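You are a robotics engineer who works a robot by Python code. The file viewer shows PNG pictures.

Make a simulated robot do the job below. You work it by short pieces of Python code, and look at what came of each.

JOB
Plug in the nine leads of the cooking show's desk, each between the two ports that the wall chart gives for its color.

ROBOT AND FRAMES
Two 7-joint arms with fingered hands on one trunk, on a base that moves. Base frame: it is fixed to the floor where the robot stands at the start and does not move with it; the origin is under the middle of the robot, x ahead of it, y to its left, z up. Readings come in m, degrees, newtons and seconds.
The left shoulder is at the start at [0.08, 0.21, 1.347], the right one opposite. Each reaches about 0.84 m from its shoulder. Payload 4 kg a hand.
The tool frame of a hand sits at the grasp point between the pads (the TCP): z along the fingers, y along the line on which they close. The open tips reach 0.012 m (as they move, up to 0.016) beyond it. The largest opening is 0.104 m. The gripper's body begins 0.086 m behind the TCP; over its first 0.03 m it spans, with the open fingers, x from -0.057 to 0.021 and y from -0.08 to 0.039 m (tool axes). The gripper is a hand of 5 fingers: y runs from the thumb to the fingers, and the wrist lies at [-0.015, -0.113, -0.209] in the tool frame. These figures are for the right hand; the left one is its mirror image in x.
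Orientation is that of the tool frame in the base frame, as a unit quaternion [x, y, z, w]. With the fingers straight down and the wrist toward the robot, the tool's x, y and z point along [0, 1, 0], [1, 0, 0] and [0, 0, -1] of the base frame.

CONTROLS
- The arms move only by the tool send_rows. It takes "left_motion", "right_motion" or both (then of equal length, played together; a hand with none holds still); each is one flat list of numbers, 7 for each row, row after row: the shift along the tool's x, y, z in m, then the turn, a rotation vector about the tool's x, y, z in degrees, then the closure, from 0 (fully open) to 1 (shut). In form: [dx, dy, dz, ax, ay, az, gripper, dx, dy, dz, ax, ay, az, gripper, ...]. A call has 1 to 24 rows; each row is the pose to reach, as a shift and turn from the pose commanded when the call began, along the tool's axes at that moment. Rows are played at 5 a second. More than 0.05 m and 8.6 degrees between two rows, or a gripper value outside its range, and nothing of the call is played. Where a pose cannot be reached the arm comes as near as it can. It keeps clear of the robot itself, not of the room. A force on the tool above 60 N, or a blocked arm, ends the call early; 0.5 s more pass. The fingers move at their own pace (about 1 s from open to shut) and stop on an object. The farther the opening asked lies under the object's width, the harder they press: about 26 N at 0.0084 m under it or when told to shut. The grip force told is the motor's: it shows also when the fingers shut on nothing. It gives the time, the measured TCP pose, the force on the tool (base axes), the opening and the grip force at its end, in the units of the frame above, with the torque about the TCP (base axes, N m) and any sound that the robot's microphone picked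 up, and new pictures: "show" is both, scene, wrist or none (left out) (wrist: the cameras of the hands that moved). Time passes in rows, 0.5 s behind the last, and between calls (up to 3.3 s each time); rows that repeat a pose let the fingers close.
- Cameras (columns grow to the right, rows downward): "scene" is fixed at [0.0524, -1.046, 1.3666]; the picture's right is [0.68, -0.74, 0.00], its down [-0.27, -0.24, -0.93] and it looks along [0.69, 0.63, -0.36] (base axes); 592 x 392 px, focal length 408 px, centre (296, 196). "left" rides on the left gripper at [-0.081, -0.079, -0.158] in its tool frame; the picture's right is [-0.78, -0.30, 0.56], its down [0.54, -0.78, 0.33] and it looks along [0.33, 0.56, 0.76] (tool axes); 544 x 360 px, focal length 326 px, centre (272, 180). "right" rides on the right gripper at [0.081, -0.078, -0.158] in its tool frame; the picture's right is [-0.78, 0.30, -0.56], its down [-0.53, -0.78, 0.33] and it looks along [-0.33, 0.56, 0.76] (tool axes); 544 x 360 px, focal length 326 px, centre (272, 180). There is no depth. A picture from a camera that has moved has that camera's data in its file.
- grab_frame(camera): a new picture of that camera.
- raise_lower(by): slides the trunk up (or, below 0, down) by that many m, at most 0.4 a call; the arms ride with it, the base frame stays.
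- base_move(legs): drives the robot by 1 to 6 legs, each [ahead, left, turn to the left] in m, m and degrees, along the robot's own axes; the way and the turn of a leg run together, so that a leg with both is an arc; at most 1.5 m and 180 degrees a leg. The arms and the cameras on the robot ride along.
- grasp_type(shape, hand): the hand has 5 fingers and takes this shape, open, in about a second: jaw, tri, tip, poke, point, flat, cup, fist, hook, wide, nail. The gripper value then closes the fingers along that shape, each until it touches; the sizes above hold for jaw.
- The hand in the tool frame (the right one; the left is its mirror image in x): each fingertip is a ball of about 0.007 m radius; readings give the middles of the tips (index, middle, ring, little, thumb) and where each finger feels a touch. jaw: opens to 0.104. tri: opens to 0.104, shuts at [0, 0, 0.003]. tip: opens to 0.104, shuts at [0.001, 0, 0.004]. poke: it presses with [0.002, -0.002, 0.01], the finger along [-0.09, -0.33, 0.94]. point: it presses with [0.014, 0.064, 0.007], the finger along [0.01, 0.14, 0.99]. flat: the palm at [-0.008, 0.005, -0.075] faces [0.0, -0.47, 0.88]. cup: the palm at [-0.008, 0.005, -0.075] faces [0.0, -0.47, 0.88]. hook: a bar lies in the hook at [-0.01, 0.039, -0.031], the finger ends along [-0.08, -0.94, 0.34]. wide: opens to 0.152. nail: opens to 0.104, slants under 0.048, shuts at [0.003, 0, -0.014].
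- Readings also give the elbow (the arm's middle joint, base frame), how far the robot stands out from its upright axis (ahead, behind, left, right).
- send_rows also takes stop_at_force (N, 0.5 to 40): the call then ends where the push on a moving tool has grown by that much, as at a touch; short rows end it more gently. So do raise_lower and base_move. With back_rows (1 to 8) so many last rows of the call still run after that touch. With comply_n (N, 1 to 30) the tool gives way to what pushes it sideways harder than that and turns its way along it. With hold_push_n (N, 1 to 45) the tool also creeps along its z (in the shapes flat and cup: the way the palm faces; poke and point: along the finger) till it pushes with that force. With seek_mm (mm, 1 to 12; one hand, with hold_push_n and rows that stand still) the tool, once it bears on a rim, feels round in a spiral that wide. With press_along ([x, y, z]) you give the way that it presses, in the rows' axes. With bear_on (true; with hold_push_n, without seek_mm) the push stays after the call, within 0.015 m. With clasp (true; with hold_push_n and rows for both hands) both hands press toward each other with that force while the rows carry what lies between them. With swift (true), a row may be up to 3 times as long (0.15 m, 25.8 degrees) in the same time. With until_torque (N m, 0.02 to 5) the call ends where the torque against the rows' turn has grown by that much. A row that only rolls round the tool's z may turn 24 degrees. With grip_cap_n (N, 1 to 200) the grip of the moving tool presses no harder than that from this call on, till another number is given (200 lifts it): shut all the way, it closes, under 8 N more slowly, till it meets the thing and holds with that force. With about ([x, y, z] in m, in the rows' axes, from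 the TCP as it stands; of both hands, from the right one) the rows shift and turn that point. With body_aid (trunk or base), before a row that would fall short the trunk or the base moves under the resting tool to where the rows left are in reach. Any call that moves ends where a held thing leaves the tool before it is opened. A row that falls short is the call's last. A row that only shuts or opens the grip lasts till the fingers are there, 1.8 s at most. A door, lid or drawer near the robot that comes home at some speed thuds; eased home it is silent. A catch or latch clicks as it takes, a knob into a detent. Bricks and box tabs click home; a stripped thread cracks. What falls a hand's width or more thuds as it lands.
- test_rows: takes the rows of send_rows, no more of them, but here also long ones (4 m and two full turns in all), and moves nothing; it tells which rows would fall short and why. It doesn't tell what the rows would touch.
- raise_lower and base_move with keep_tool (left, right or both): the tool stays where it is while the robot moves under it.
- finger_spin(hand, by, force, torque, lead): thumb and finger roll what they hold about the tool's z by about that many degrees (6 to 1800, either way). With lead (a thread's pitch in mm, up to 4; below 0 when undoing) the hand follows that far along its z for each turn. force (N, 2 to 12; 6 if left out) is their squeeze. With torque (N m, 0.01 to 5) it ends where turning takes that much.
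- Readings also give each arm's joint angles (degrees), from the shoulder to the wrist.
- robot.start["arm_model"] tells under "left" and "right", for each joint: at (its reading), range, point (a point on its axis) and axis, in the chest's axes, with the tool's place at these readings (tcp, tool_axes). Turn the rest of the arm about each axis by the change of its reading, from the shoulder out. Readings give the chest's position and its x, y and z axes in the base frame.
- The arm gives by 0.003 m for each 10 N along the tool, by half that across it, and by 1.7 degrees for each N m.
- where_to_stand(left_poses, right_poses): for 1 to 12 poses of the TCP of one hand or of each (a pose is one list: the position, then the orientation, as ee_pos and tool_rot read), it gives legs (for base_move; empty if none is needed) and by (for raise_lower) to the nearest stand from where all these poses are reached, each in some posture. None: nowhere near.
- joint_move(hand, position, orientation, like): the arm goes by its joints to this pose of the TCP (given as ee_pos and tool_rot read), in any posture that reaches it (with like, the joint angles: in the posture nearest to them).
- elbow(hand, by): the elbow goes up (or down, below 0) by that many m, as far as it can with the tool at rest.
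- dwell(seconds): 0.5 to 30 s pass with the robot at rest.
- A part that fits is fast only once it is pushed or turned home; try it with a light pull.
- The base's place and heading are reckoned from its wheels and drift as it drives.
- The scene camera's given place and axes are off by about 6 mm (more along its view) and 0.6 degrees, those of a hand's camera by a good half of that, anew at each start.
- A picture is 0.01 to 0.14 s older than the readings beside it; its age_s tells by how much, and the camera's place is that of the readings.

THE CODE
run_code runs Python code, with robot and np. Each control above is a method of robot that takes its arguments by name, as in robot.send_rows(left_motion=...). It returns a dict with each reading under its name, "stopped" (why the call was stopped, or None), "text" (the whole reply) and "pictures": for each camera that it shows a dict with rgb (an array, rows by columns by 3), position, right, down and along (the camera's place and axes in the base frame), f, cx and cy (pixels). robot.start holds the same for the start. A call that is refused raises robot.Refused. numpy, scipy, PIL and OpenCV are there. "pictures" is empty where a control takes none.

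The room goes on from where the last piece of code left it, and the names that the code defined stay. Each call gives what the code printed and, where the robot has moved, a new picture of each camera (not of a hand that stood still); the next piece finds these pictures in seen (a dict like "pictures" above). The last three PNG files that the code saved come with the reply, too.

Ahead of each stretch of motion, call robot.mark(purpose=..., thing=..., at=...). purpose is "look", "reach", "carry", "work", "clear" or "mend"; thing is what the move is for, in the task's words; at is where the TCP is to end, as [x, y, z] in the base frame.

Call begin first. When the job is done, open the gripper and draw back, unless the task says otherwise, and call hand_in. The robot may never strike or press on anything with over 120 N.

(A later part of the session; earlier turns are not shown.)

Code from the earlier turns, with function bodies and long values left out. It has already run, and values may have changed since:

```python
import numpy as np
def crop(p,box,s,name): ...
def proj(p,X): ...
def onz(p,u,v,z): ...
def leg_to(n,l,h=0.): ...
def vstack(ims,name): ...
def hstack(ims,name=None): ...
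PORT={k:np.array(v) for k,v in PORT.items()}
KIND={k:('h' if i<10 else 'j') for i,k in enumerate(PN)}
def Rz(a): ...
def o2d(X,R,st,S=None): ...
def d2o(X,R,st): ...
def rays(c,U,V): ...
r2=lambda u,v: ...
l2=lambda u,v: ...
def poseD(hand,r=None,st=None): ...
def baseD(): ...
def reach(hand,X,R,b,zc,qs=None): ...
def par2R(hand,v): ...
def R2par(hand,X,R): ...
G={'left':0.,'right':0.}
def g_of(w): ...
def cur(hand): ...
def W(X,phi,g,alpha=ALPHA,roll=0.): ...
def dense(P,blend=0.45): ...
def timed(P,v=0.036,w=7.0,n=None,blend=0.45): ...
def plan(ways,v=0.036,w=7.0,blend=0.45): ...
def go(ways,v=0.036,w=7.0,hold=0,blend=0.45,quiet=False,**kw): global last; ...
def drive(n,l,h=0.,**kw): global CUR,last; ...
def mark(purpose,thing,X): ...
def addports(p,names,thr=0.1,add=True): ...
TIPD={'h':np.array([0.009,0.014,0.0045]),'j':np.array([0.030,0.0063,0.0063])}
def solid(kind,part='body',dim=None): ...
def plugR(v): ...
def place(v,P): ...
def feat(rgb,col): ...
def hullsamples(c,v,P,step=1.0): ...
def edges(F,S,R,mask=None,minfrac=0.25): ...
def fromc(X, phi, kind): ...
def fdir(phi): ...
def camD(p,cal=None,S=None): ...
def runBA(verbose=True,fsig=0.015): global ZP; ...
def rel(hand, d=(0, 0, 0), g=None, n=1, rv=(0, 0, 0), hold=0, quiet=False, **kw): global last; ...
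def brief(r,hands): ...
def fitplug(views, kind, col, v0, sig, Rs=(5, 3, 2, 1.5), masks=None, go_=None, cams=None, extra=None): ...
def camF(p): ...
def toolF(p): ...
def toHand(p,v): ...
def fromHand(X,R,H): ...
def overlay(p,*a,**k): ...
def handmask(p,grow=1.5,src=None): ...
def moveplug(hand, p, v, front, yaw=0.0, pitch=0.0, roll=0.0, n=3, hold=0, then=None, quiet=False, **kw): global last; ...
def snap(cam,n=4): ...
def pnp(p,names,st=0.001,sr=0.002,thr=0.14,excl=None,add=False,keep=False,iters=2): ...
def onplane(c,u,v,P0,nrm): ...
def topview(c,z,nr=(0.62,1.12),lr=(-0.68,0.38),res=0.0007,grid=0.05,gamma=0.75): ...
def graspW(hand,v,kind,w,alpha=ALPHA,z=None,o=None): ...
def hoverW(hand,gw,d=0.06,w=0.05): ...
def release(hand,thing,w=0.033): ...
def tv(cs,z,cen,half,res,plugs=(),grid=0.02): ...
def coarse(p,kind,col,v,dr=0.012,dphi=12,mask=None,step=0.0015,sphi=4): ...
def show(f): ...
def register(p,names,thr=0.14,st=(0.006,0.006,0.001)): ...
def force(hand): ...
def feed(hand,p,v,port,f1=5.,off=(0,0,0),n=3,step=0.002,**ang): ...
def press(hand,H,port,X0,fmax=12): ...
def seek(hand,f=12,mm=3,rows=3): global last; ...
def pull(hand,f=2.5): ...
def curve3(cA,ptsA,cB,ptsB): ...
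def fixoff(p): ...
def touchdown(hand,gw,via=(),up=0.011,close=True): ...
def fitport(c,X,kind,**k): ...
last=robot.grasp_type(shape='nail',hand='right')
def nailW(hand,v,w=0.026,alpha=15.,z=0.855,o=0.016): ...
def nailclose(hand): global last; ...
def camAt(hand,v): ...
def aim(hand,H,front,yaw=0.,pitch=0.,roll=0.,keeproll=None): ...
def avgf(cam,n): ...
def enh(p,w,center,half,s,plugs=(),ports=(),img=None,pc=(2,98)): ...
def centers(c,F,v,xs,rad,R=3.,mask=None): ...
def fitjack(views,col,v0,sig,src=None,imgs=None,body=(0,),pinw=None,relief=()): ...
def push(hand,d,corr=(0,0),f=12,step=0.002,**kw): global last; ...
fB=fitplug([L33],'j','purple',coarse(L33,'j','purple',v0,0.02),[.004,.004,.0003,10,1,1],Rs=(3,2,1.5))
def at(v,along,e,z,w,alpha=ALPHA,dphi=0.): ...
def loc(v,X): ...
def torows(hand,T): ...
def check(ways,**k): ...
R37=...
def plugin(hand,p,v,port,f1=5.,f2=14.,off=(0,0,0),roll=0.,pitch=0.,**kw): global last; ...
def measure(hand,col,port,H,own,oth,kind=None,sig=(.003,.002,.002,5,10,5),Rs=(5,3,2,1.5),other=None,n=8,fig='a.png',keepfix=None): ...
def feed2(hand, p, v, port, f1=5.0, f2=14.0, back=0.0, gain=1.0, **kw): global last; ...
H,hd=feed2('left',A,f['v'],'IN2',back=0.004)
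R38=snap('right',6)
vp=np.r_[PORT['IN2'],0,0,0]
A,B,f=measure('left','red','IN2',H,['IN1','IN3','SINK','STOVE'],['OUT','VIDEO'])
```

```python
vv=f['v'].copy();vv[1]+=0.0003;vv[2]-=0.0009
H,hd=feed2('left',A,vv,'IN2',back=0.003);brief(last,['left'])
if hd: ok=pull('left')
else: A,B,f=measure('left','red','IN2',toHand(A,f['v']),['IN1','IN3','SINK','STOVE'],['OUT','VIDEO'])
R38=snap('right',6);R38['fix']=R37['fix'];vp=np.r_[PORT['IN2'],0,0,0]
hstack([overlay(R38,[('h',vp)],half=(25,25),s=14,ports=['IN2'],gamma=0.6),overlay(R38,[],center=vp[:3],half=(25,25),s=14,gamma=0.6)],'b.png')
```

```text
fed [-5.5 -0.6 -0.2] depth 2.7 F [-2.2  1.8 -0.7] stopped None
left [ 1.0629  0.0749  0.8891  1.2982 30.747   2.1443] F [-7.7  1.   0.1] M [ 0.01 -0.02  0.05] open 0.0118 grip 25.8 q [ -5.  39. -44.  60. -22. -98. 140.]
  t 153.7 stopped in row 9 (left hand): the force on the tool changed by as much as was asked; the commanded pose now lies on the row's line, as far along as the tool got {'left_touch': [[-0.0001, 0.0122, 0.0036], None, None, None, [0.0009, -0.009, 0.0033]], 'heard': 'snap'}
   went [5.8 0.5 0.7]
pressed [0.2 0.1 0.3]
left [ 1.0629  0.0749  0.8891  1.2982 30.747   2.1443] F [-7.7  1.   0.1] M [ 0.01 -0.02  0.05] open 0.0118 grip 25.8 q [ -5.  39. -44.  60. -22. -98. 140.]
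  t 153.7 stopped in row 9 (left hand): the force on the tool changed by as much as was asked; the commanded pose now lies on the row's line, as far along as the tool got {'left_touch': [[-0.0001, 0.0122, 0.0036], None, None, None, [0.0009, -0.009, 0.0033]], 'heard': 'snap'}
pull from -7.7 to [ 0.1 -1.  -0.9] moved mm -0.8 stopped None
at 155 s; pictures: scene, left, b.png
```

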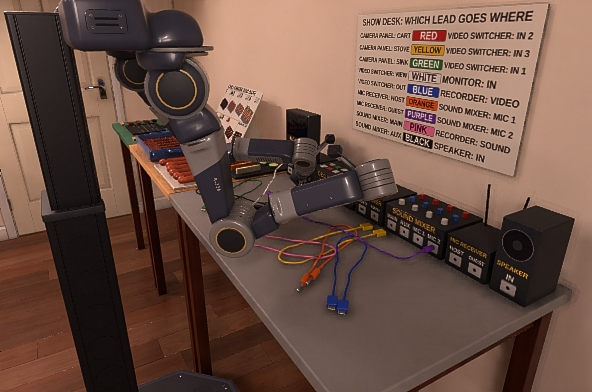

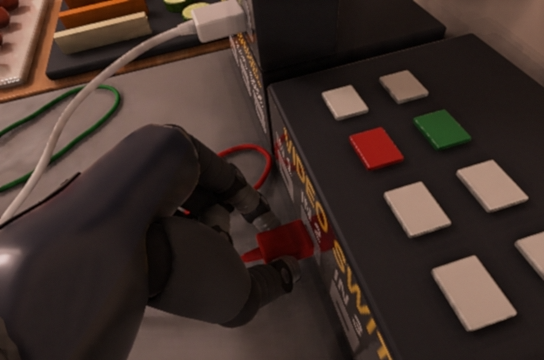

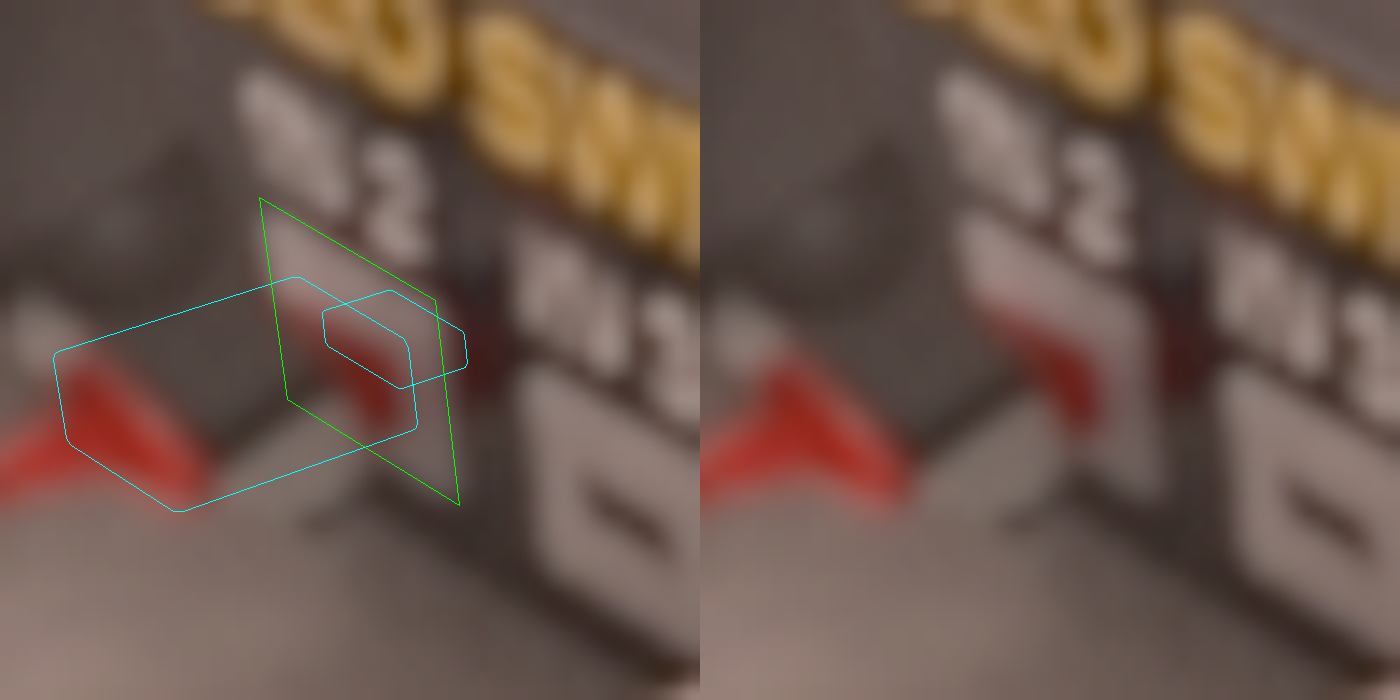

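```python
release('left',"the red lead's plug in IN 2")
c0=cur('left');obsL=W([0.95,0.27,1.01],-118,0.7,35,20)
ways={'left':[c0+[-0.015,0,0.06,0,0,0,0],W([0.97,0.12,1.03],-50,0.7,33,8),obsL]}
if check(ways): go(ways,hold=1)
L39=snap('left',6);R39=snap('right',6);S39=snap('scene',6)
pnp(L39,['IN1','IN3','OUT','VIDEO','SOUND','MAIN']);pnp(R39,['CART','STOVE','SINK','IN1','IN3','OUT','VIDEO'])
vstack([topview(camF(R39),0.866,(0.80,1.1),(-0.3,0.36),0.00045),topview(camF(L39),0.866,(0.80,1.1),(-0.3,0.36),0.00045)],'a.png')
topview(camD(S39),0.866).save('b.png')
```

```text
21 rows: ['every row is in reach']
left [   0.9498    0.2696    1.0086 -117.6593   35.2459   19.992 ] F [ 0.5  0.6 -0.3] M [ 0.03 -0.01 -0.03] open 0.0308 grip 0.1 q [ 66.  39. -37.  71.  89. -93. -41.]
  t 162.1  
pnp left [('IN3', 0.11), ('VIDEO', 0.1), ('SOUND', 0.09), ('MAIN', 0.1)] dropped [('IN1', 0.33), ('OUT', 0.43)] fix [-0.3 -1.3 -0.2] [ 0.1   0.03 -0.08] res [0.16 0.01 0.08 0.09]
pnp right [('CART', 0.07), ('STOVE', 0.08), ('SINK', 0.08), ('IN1', 0.14), ('OUT', 0.07), ('VIDEO', 0.09)] dropped [('IN3', 0.32)] fix [0.5 0.2 0.3] [ 0.02 -0.05 -0.09] res [0.12 0.11 0.14 0.09 0.08 0.03]
at 162 s; pictures: scene, left, a.png, b.png
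```

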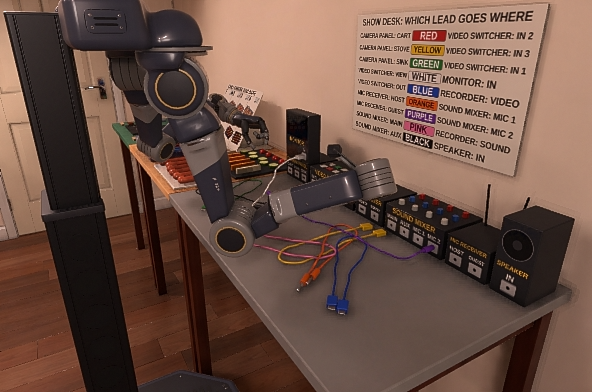

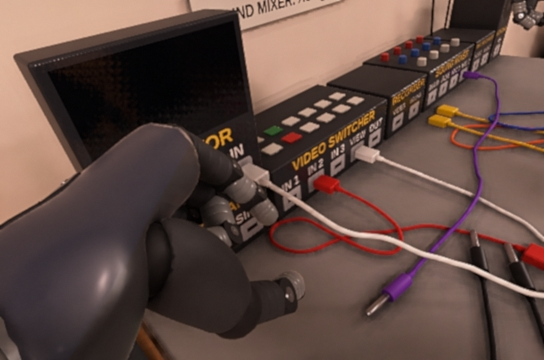

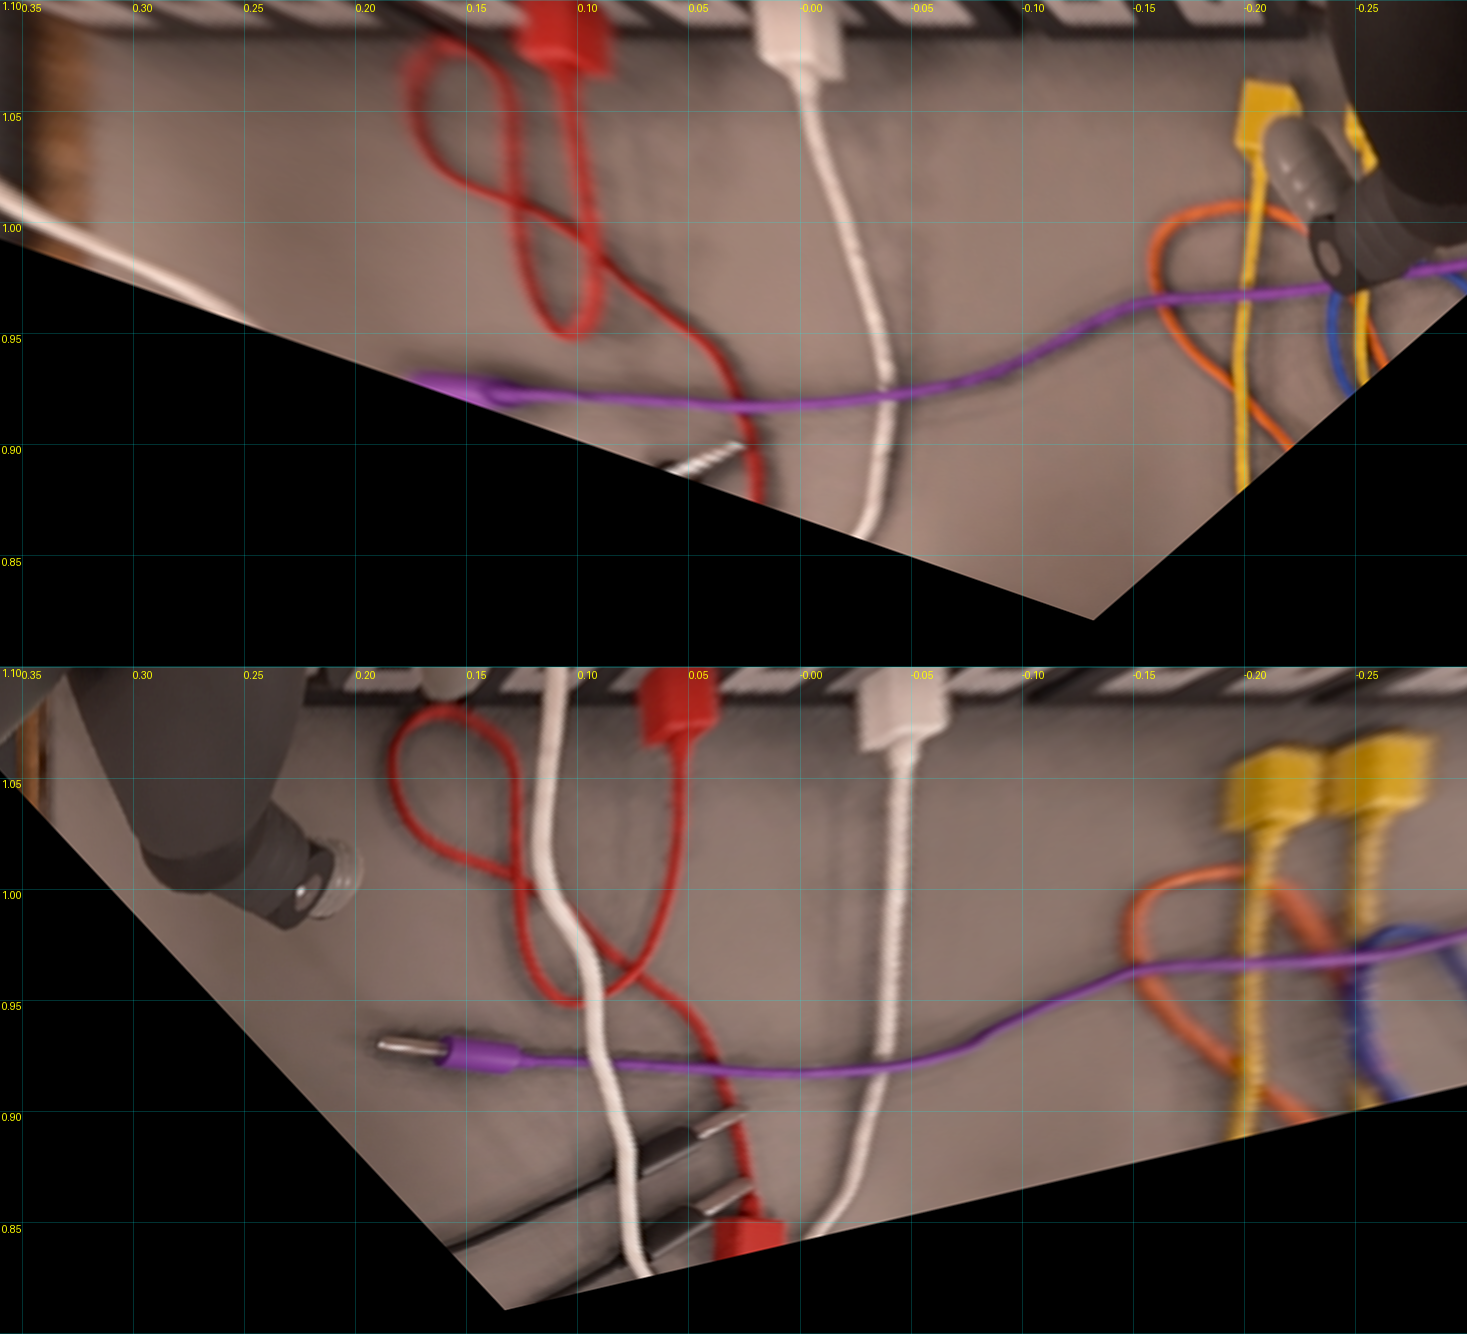

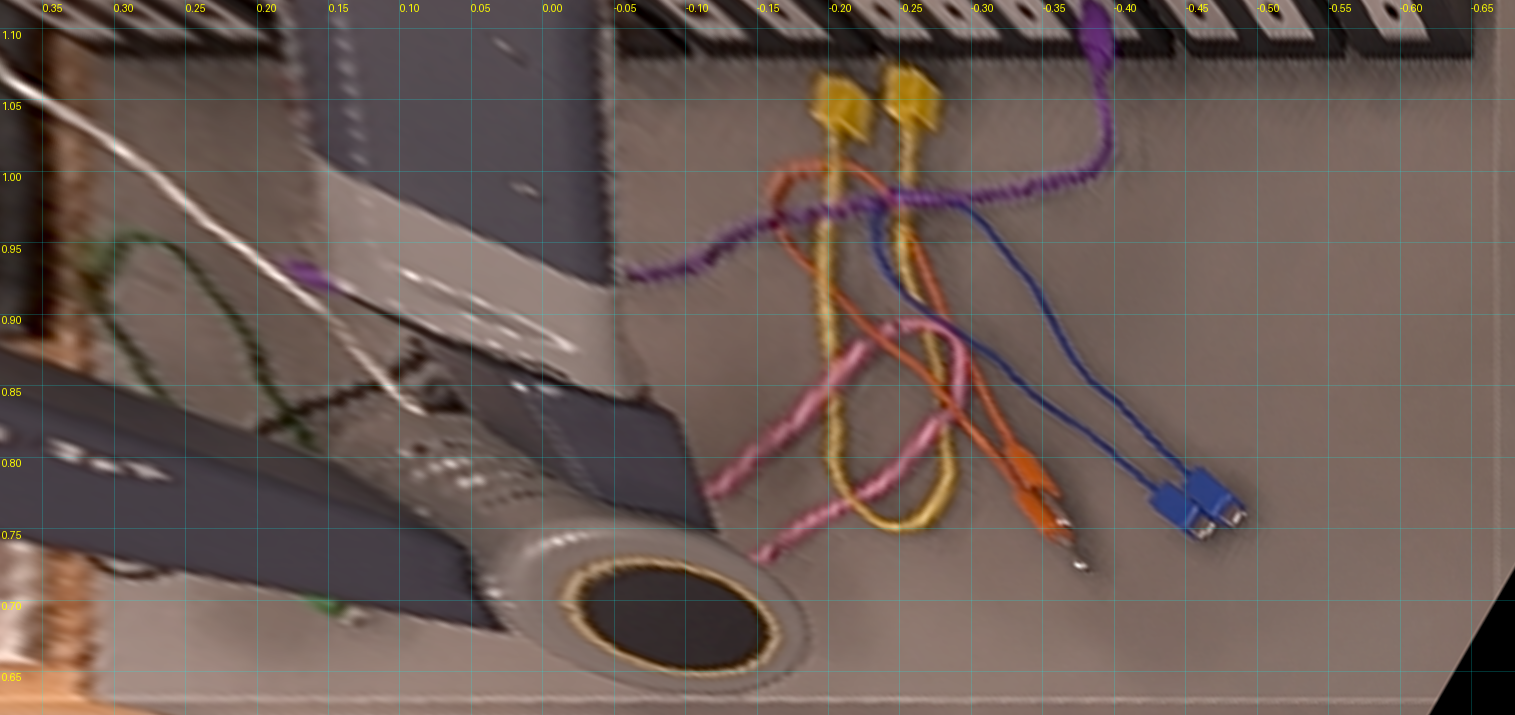

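```python
fB=fitplug([L39],'j','purple',coarse(L39,'j','purple',fB['v'],0.01),[.004,.004,.0003,10,1,1],Rs=(3,2,1.5));show(fB)
gw=nailW('right',fB['v'],w=0.028);hv=gw+[0,-0.008,0.027,0,0,0,0];print(gw)
ways={'right':[W([0.93,-0.08,0.95],90,gw[6],20,-5),hv+[0,-0.09,0.008,0,0,0,0],hv]}
if check(ways):
    mark('reach',"the purple lead's second plug",gw)
    go(ways,v=0.03,hold=1)
R40=snap('right',6);L40=snap('left',6);pnp(R40,['CART','STOVE','SINK','IN1'])
f40=fitplug([R40],'j','purple',coarse(R40,'j','purple',fB['v'],0.008),[.004,.004,.0003,10,1,1],Rs=(3,2,1.5));show(f40)
overlay(R40,[('j',f40['v'])],half=(90,80),s=6,pts=f40['pts'][0]).save('a.png')
crop(L40,(272,100,544,360),4,'b.png')
```

```text
[ 0.9268  0.1611  0.8672 82.589  -0.1566  0.0333] med 0.16 n 74 bias [0.05] sd [0.2 0.4 0.3] [0.9 1.  1. ]
[ 0.9255  0.1469  0.855  82.589  15.      0.      0.7308]
14 rows: ['every row is in reach']
right [ 0.9267  0.1382  0.8821 82.5949 14.7888  0.0768] F [ 0.  -1.6  0.8] M [ 0.02 -0.02  0.01] open 0.0279 grip 0.0 q [-41.  31. -21.  70. -19. -73.  75.]
  t 166.5  
pnp right [('STOVE', 0.08), ('IN1', 0.11)] dropped [('CART', None), ('SINK', 0.44)] fix [ 1.5 -0.3 -0.5] [ 0.   -0.01 -0.03] res [0.09 0.09]
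[ 0.9261  0.1606  0.8672 82.6619 -0.1361  0.0381] med 0.13 n 76 bias [0.39] sd [0.2 0.2 0.3] [0.9 1.  1. ]
at 167 s; pictures: scene, right, a.png, b.png
```

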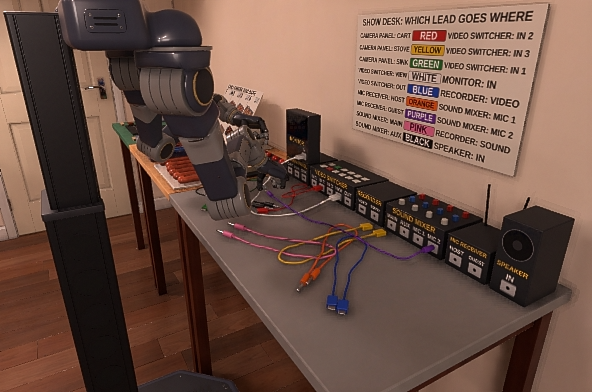

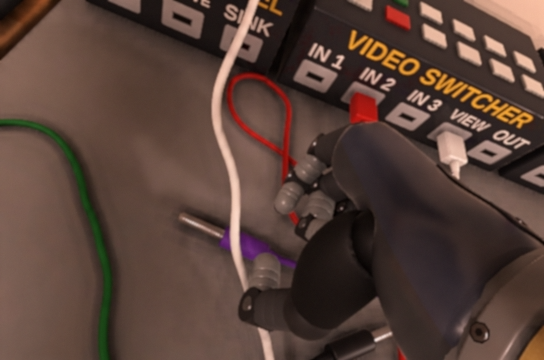

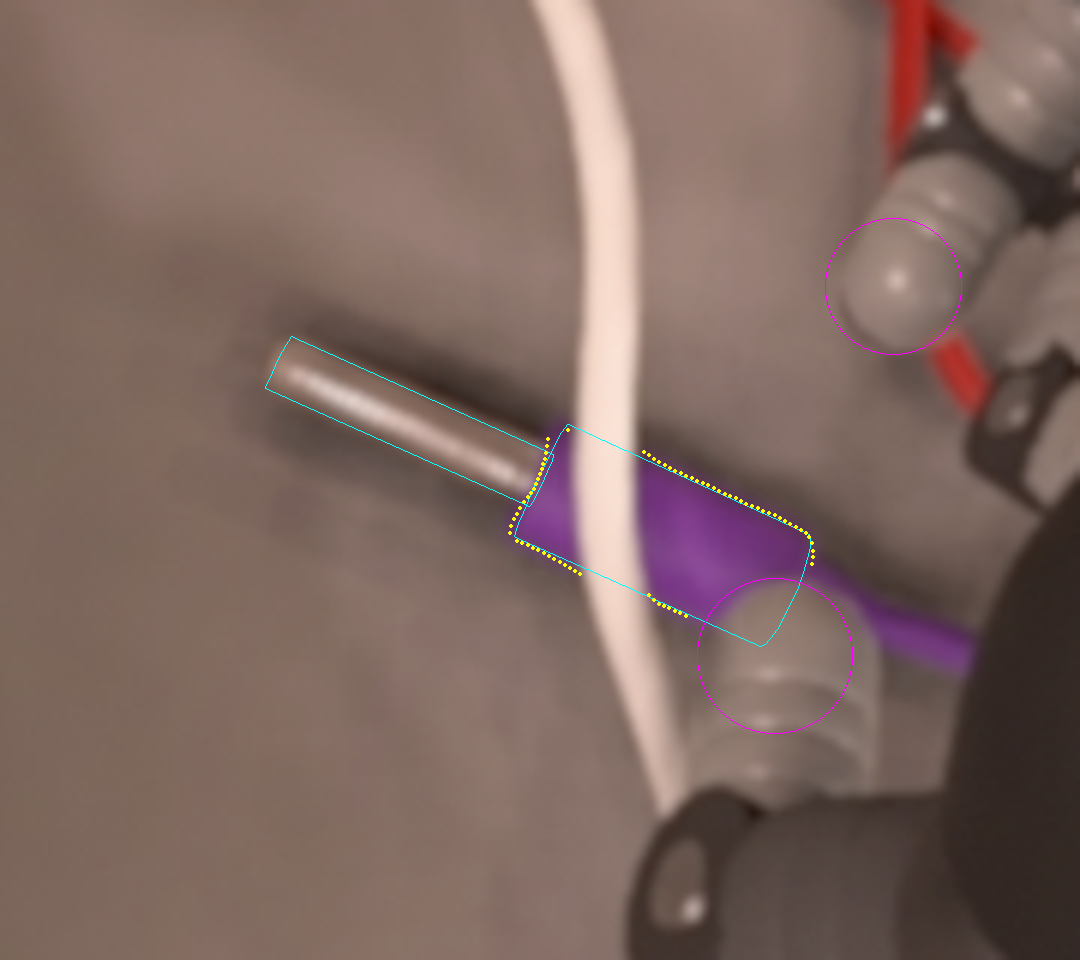

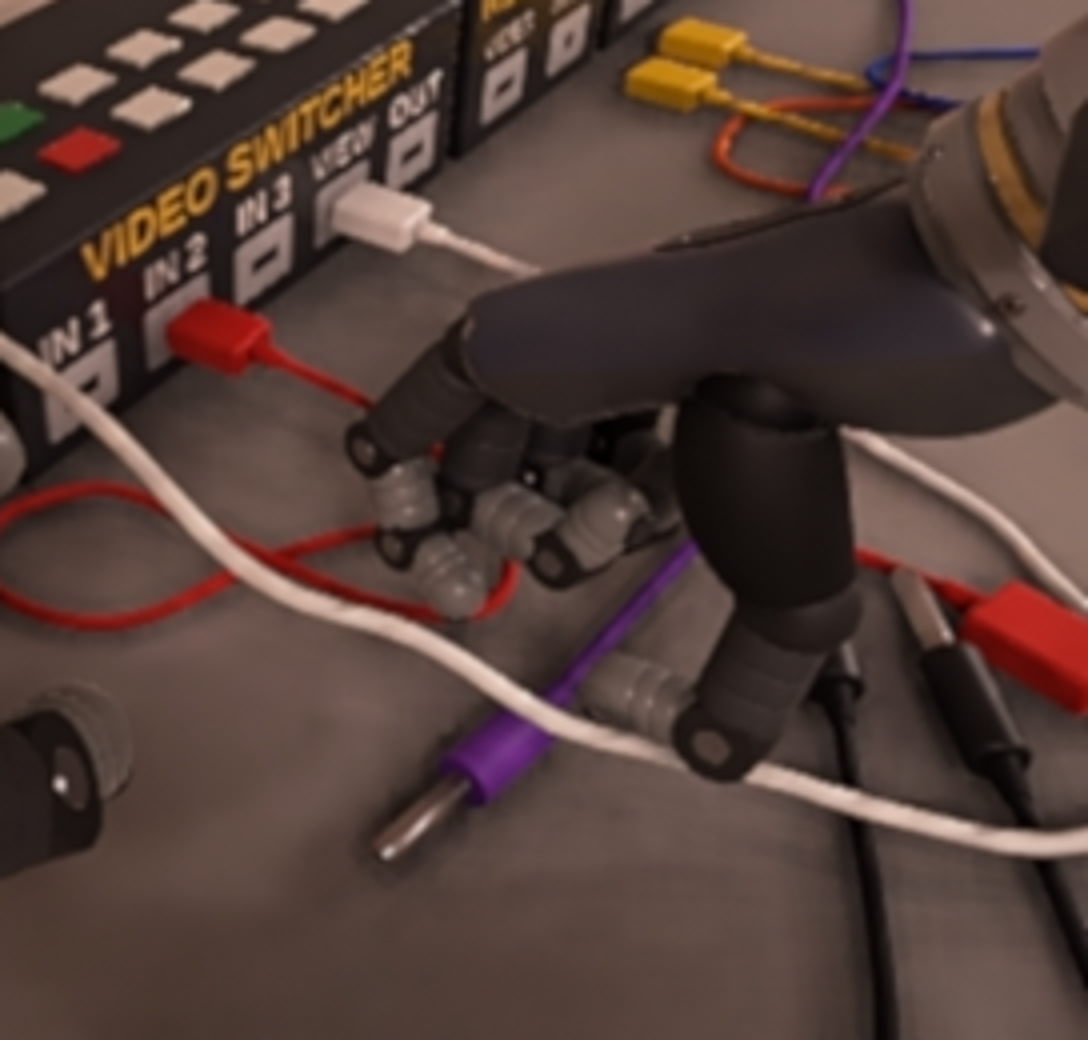

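```python
def nailpick(hand,gw,up=0.016):
    gw=gw.copy();gw[6]=G[hand]
    go({hand:[gw+[0,0,up,0,0,0,0],gw+[0,0,-0.005,0,0,0,0]]},v=0.005,stop_at_force=3)
    if cur(hand)[2]>gw[2]+0.004: print('too high');return False
    nailclose(hand);return True
v=f40['v'].copy();v[:3]-=fixoff(R40)*[1,1,0];gw=nailW('right',v);print(gw)
if nailpick('right',gw):
    R41=snap('right',6);pnp(R41,['STOVE','IN1'])
    f41=fitplug([R41],'j','purple',coarse(R41,'j','purple',f40['v'],0.006),[.004,.004,.0005,10,2,1],Rs=(3,2,1.5));show(f41)
    H=toHand(R41,f41['v']);print('grip point in tool',H[0]+H[1]@[-0.016,0,0])
    overlay(R41,[('j',f41['v'])],half=(90,80),s=6,pts=f41['pts'][0]).save('a.png')
```

```text
[ 0.9233  0.1467  0.855  82.6619 15.      0.      0.75  ]
right [ 0.9229  0.1458  0.8535 82.5835 15.137  -0.0114] F [0.5 0.  0.9] M [-0.02  0.07 -0.03] open 0.0284 grip 0.1 q [-42.  31. -21.  65. -21. -68.  78.]
  t 168.9 stopped in row 9 (right hand): the force on the tool changed by as much as was asked; the commanded pose now lies on the row's line, as far along as the tool got 
right [ 0.9214  0.1453  0.8527 82.6282 15.341  -0.1423] F [-0.   0.7  2.5] M [0.   0.   0.01] open 0.0077 grip 6.0 q [-42.  30. -21.  65. -21. -68.  79.]
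  t 171.5  {'left_mean force': [0.11, 0.02, 0.14], 'right_mean force': [-0.22, 0.24, 3.55], 'right_touch': [[0.0037, 0.005, -0.0135], None, None, None, [0.0029, -0.0083, -0.0143]]}
  tips [0.0025, 0.01, -0.0136] [0.0023, -0.0141, -0.0149]
pnp right [('IN1', 0.11)] dropped [('STOVE', None)] fix [ 0.1 -0.   0.2] [-0.   -0.01 -0.  ] res [0.01]
[ 0.9217  0.1595  0.8669 97.281  -0.8218  0.0231] med 0.31 n 58 bias [-0.31] sd [0.4 0.2 0.5] [1.7 1.9 1. ]
grip point in tool [ 0.002   0.0023 -0.0144]
at 172 s; pictures: scene, right, a.png
```

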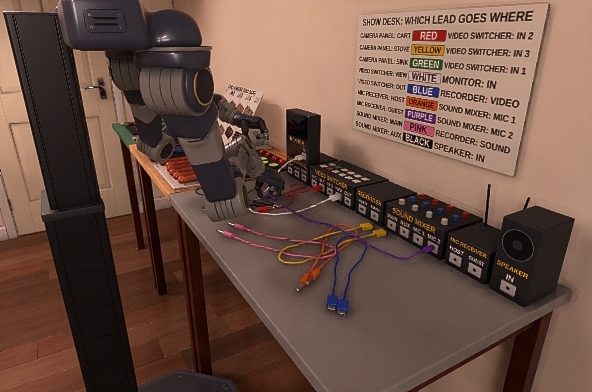

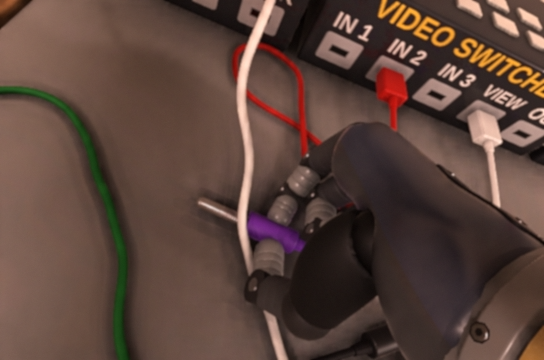

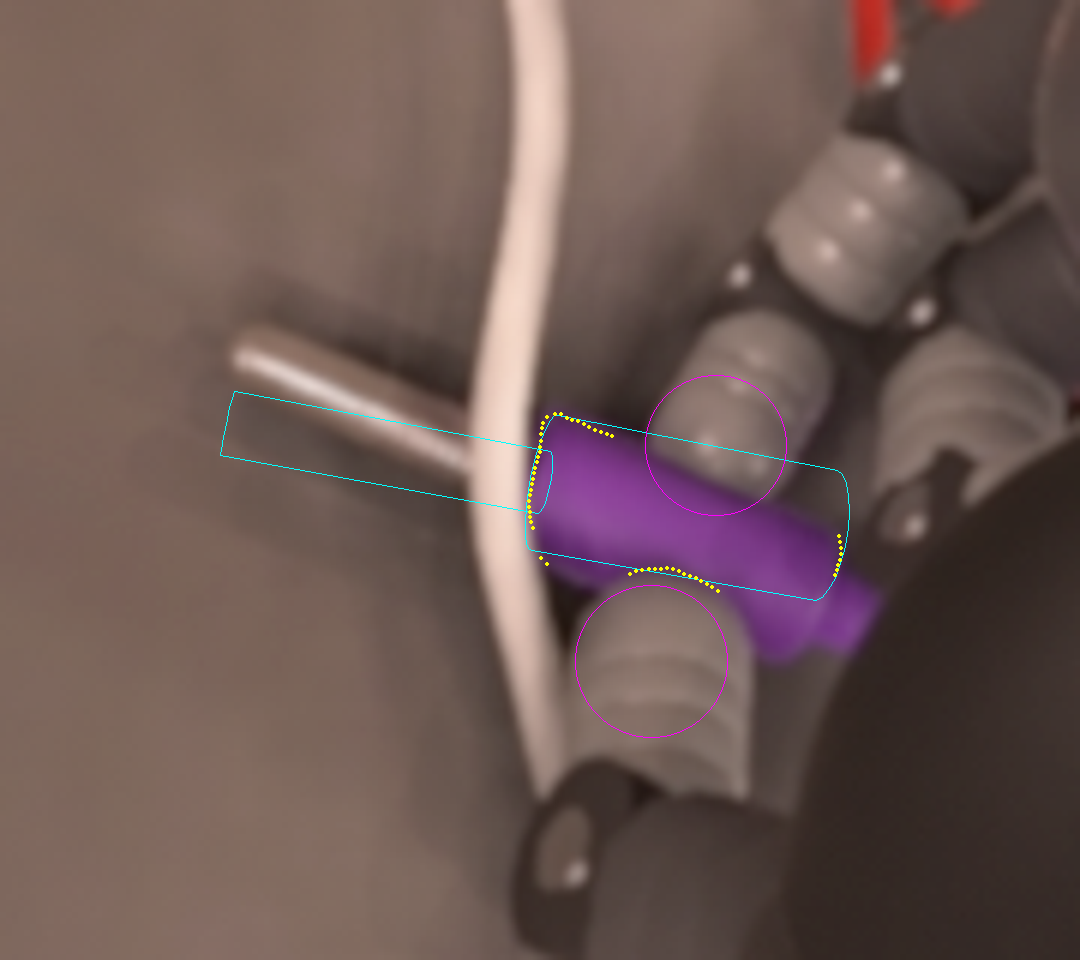

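```python
import inspect
R41=snap('right',8);S41=snap('scene',8);L41=snap('left',8)
v0=np.array([0.922,0.160,0.8672,82.6,0,0])
f41=fitjack([R41],'purple',v0,[.002,.002,.0005,3,1,.01]);show(f41)
H=toHand(R41,f41['v']);print(H[0],cur('right'))
overlay(R41,[('j',f41['v'])],center=f41['v'][:3],half=(120,90),s=4,gamma=0.6).save('a.png')
crop(S41,(0,0,592,392),2,'b.png');crop(R41,(0,0,544,360),2,'c.png')
```

```text
[ 0.9211  0.1602  0.8671 83.612  -0.2254  0.    ] med 0.24 n 60 bias [0.42] sd [0.3 0.2 0.5] [0.6 0.9 0. ]
[ 0.0175 -0.0022 -0.0104] [ 0.9214  0.1453  0.8527 82.6282 15.341  -0.1423  1.    ]
at 172 s; pictures: a.png, b.png, c.png
```

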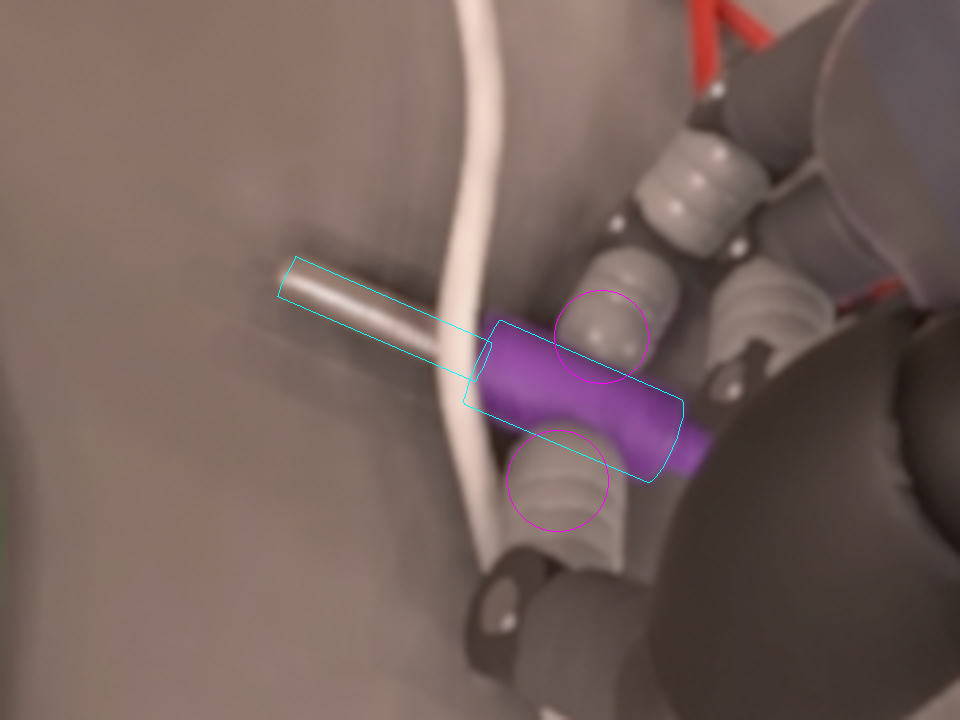

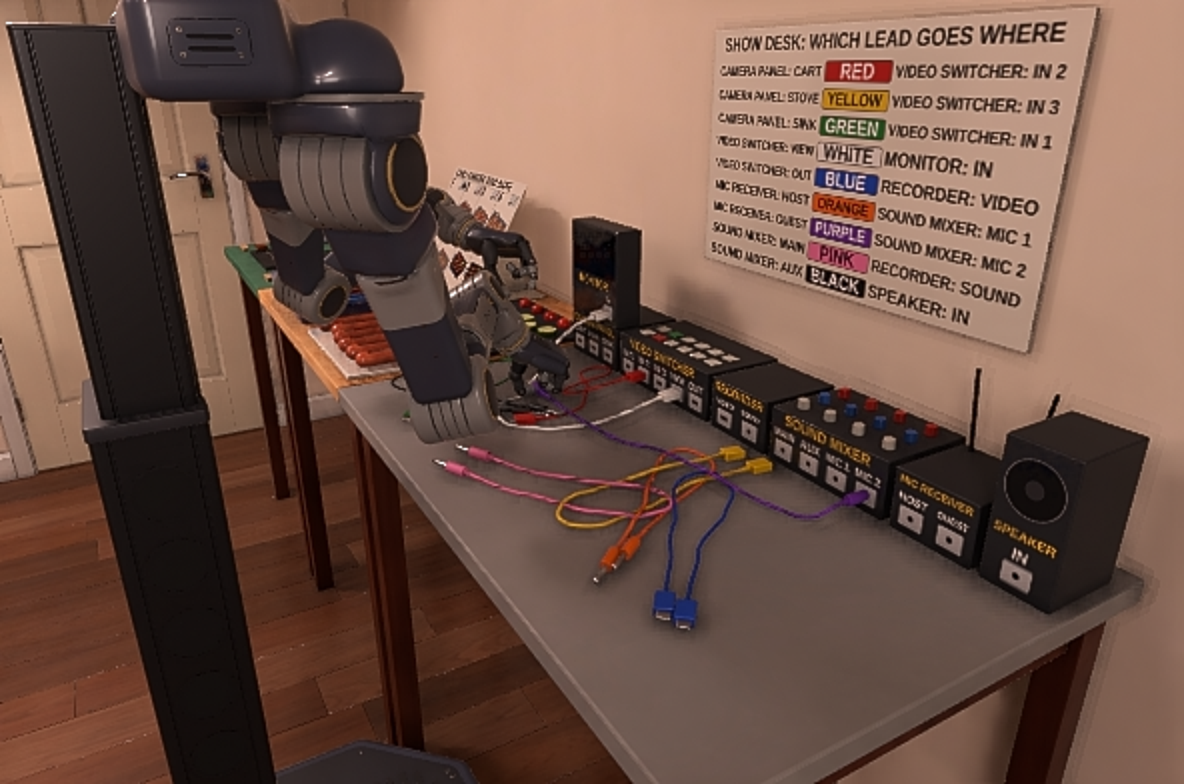

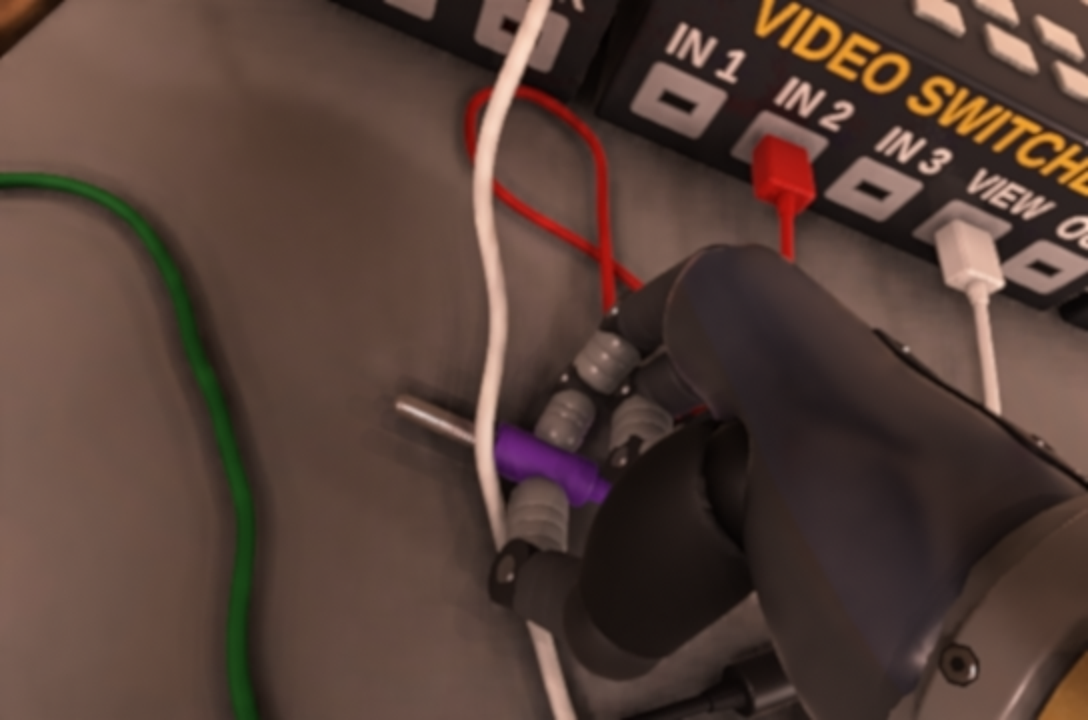

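```python
cS=camF(S41)
print('antenna bases',onz(cS,487,225,0.945), 'tops?')
X=onz(cS,487,225,0.945)
for z in (1.0,1.03,1.06,1.09): print(z,proj(cS,[X[0],X[1],z]))
c0=cur('right')
pre=aim('right',H,PORT['GUEST']-[0.046,0,0],keeproll=0);print(pre)
print('cam at pre',camAt('right',pre)['position'],'at seat',camAt('right',pre+[0.046,0,0,0,0,0,0])['position'])
w1=c0+[0,-0.002,0.011,0,0,0,0];w2=c0+[0,-0.045,0.022,0,0,0,0];w3=c0+[0,-0.09,0.09,0,0,0,0]
w4=W([0.90,-0.25,1.03],45,1,15);w5=W([0.93,-0.53,0.97],5,1,15);w6=pre+[-0.03,0,0.012,0,0,0,0]
check({'right':[w1,w2,w3,w4,w5,w6,pre]})
for w_ in (w4,w5,pre): 
    q,e,m,el=reach('right',w_[:3],par2R('right',w_),baseD(),1.283);print(np.round(q),e,m,np.round(el,3))
```

```text
antenna bases [ 1.1893 -0.4722  0.945 ] tops?
1.0 [491.0901 203.6317]
1.03 [493.3952 191.5887]
1.06 [495.755  179.2598]
1.09 [498.1716 166.6347]
[ 1.0249 -0.5314  0.8695 -1.044  15.5334 -0.      1.    ]
cam at pre [ 1.0608 -0.4488  1.0529] at seat [ 1.1068 -0.4488  1.0529]
26 rows: ['every row is in reach']
[ -21.   14.   12.  126.  -25. -104.   45.] 2.3777021311123076e-16 11.400262617046366 [ 0.592 -0.236  0.987]
[  6.  26.  29.  97. -31. -83.  48.] 2.0245145049664373e-16 31.92314504008145 [ 0.658 -0.26   1.005]
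[  8.  34.  22.  63. -41. -66.  73.] 3.143971704746434e-16 48.803660166540965 [ 0.696 -0.273  1.024]
at 172 s; pictures: scene
```

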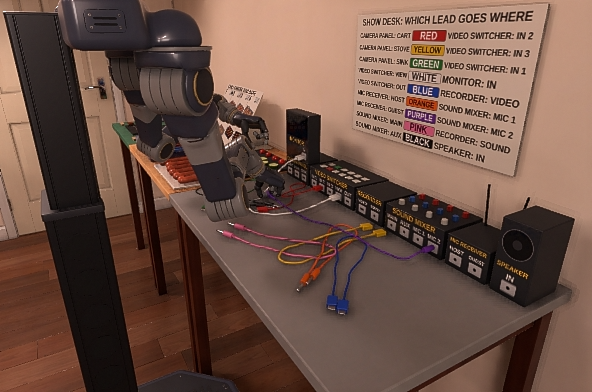

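```python
mark('carry','purple lead plug to MIC RECEIVER GUEST',pre)
go({'right':[w1,w2,w3]},v=0.014,grip_cap_n=14)
R42=snap('right',4)
f42=fitjack([R42],'purple',fromHand(*toolF(R42),H),[.002,.002,.0007,3,2,.01]);show(f42);print(fromHand(*toolF(R42),H))
overlay(R42,[('j',f42['v'])],center=f42['v'][:3],half=(120,90),s=4,gamma=0.6).save('a.png')
```

```text
right [ 0.9213  0.0559  0.9427 82.4586 15.2754 -0.2168] F [-0.3  0.2  0.4] M [ 0.01  0.01 -0.03] open 0.0065 grip 13.9 q [-32.  23. -18.  93. -17. -83.  61.]
  t 174.2  {'right_touch': [[0.0019, 0.0058, -0.0128], None, None, None, [0.0021, -0.0085, -0.0142]]}
[ 0.9187  0.0718  0.9571 83.7134 -0.5699  0.1266] med 0.26 n 74 bias [-0.04] sd [0.3 0.2 0.7] [0.9 1.7 0. ]
[ 0.9195  0.0712  0.9573 83.6612 -0.2881  0.1266]
at 174 s; pictures: scene, right, a.png
```

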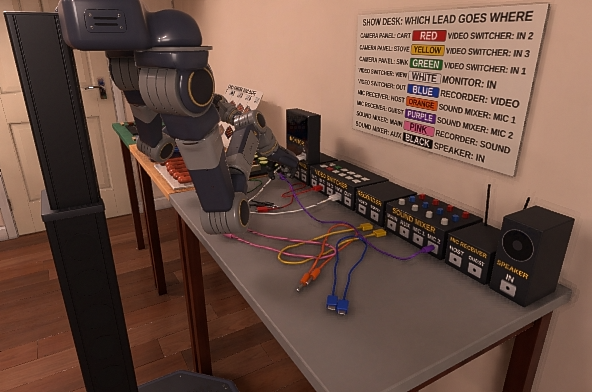

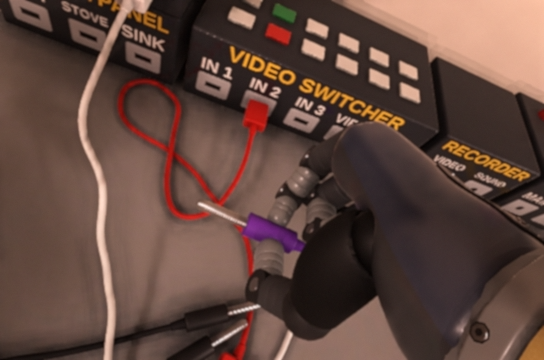

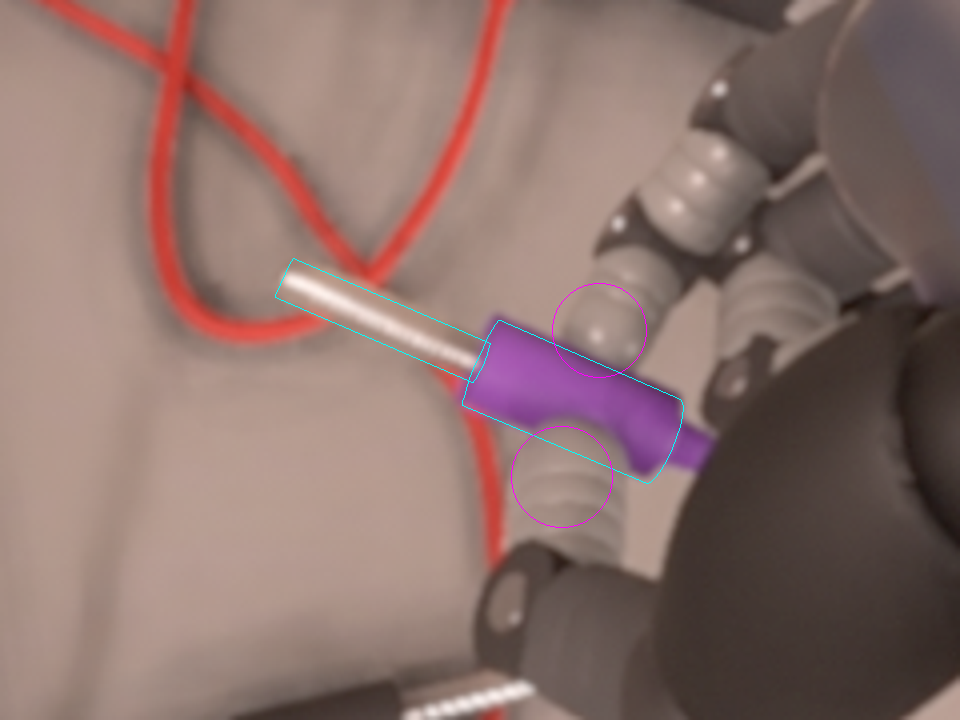

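```python
H=toHand(R42,f42['v'])
pre=aim('right',H,PORT['GUEST']-[0.046,0,0],keeproll=0)
w4=W([0.90,-0.22,1.03],48,1,15);w5=W([0.93,-0.52,0.96],6,1,15);w6=pre+[-0.025,0,0.010,0,0,0,0]
go({'right':[w4,w5,w6,pre]},v=0.032,hold=1)
A,B,f=measure('right','purple','GUEST',H,['GUEST','HOST','SPK','MIC1'],['SOUND','MAIN','AUX','MIC1','HOST','VIDEO'])
```

```text
right [ 1.025  -0.5295  0.8706 -1.1785 15.8315  0.0124] F [-0.3  1.   0.1] M [-0.01  0.03  0.  ] open 0.0064 grip 14.3 q [ 11.  32.  16.  65. -38. -68.  74.]
  t 180.9  {'right_touch': [[0.0036, 0.0053, -0.0133], None, None, None, [0.0027, -0.008, -0.0139]]}
pnp right [('GUEST', 0.1), ('HOST', 0.14), ('SPK', 0.11)] dropped [('MIC1', None)] fix [-0.5 -2.4 -0.9] [0.04 0.02 0.03] res [0.36 0.06 0.21]
pnp left [('SOUND', 0.08), ('MAIN', 0.09), ('AUX', 0.07), ('MIC1', 0.09), ('HOST', 0.14), ('VIDEO', 0.1)] dropped [] fix [-0.2 -0.8  0.2] [-0.01  0.    0.04] res [0.04 0.13 0.04 0.05 0.16 0.07]
[-0.1 -0.1  0.   0.   0.  -0.1  0.4 -0.2 -0.1  0.   0.   0.1  0.  -0.1 -0.1 -0.   0.1]
[ 1.042  -0.529   0.883  -0.7237 -0.0259  0.2123] med 0.25 n 75 bias [-0.11] sd [0.2 0.2 0.4] [0.5 0.7 0. ]
pred [ 1.0415 -0.529   0.882  -0.0303  0.0304  0.2122]  tip-port mm [-13.    0.1  -1.1]
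at 181 s; pictures: scene, right, a.png
```

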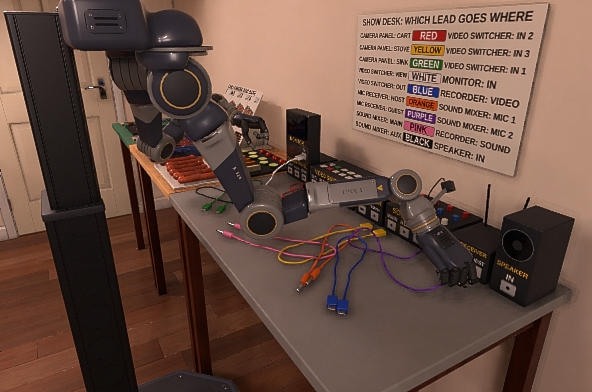

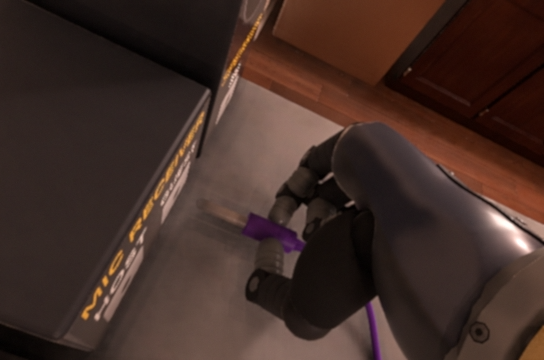

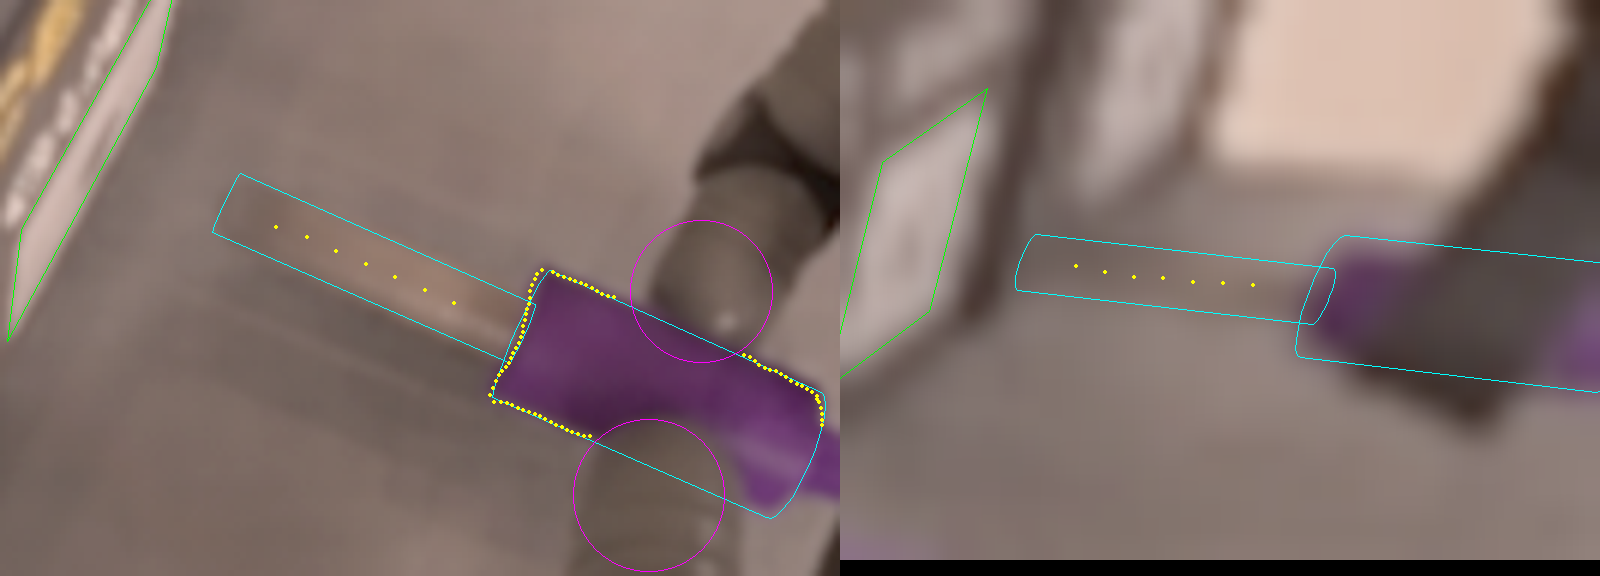

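```python
mark('work','purple lead plug into GUEST',pre+[0.044,0,0,0,0,0,0])
H,hd=feed2('right',A,f['v'],'GUEST',f1=5,f2=18,gain=0.8,grip_cap_n=200)
print(hd)
```

```text
fed [-22.9  -1.2   1.6] depth 6.1 F [-2.7  0.8  1.2] free None
right [ 1.0511 -0.5316  0.8679 -1.8894 15.6263 -0.0414] F [-8.7  2.3  3.2] M [ 0.   -0.18 -0.05] open 0.0058 grip 26.3 q [ 12.  38.  16.  56. -40. -67.  78.]
  t 185.7 stopped in row 9 (right hand): the force on the tool changed by as much as was asked; the commanded pose now lies on the row's line, as far along as the tool got {'right_touch': [[0.0023, 0.0044, -0.0123], None, None, None, [0.0005, -0.0079, -0.0143]]}
   went [ 3.6 -0.4 -3.1]
pressed [-19.3  -1.7  -1.6]
None
at 186 s; pictures: scene, right
```

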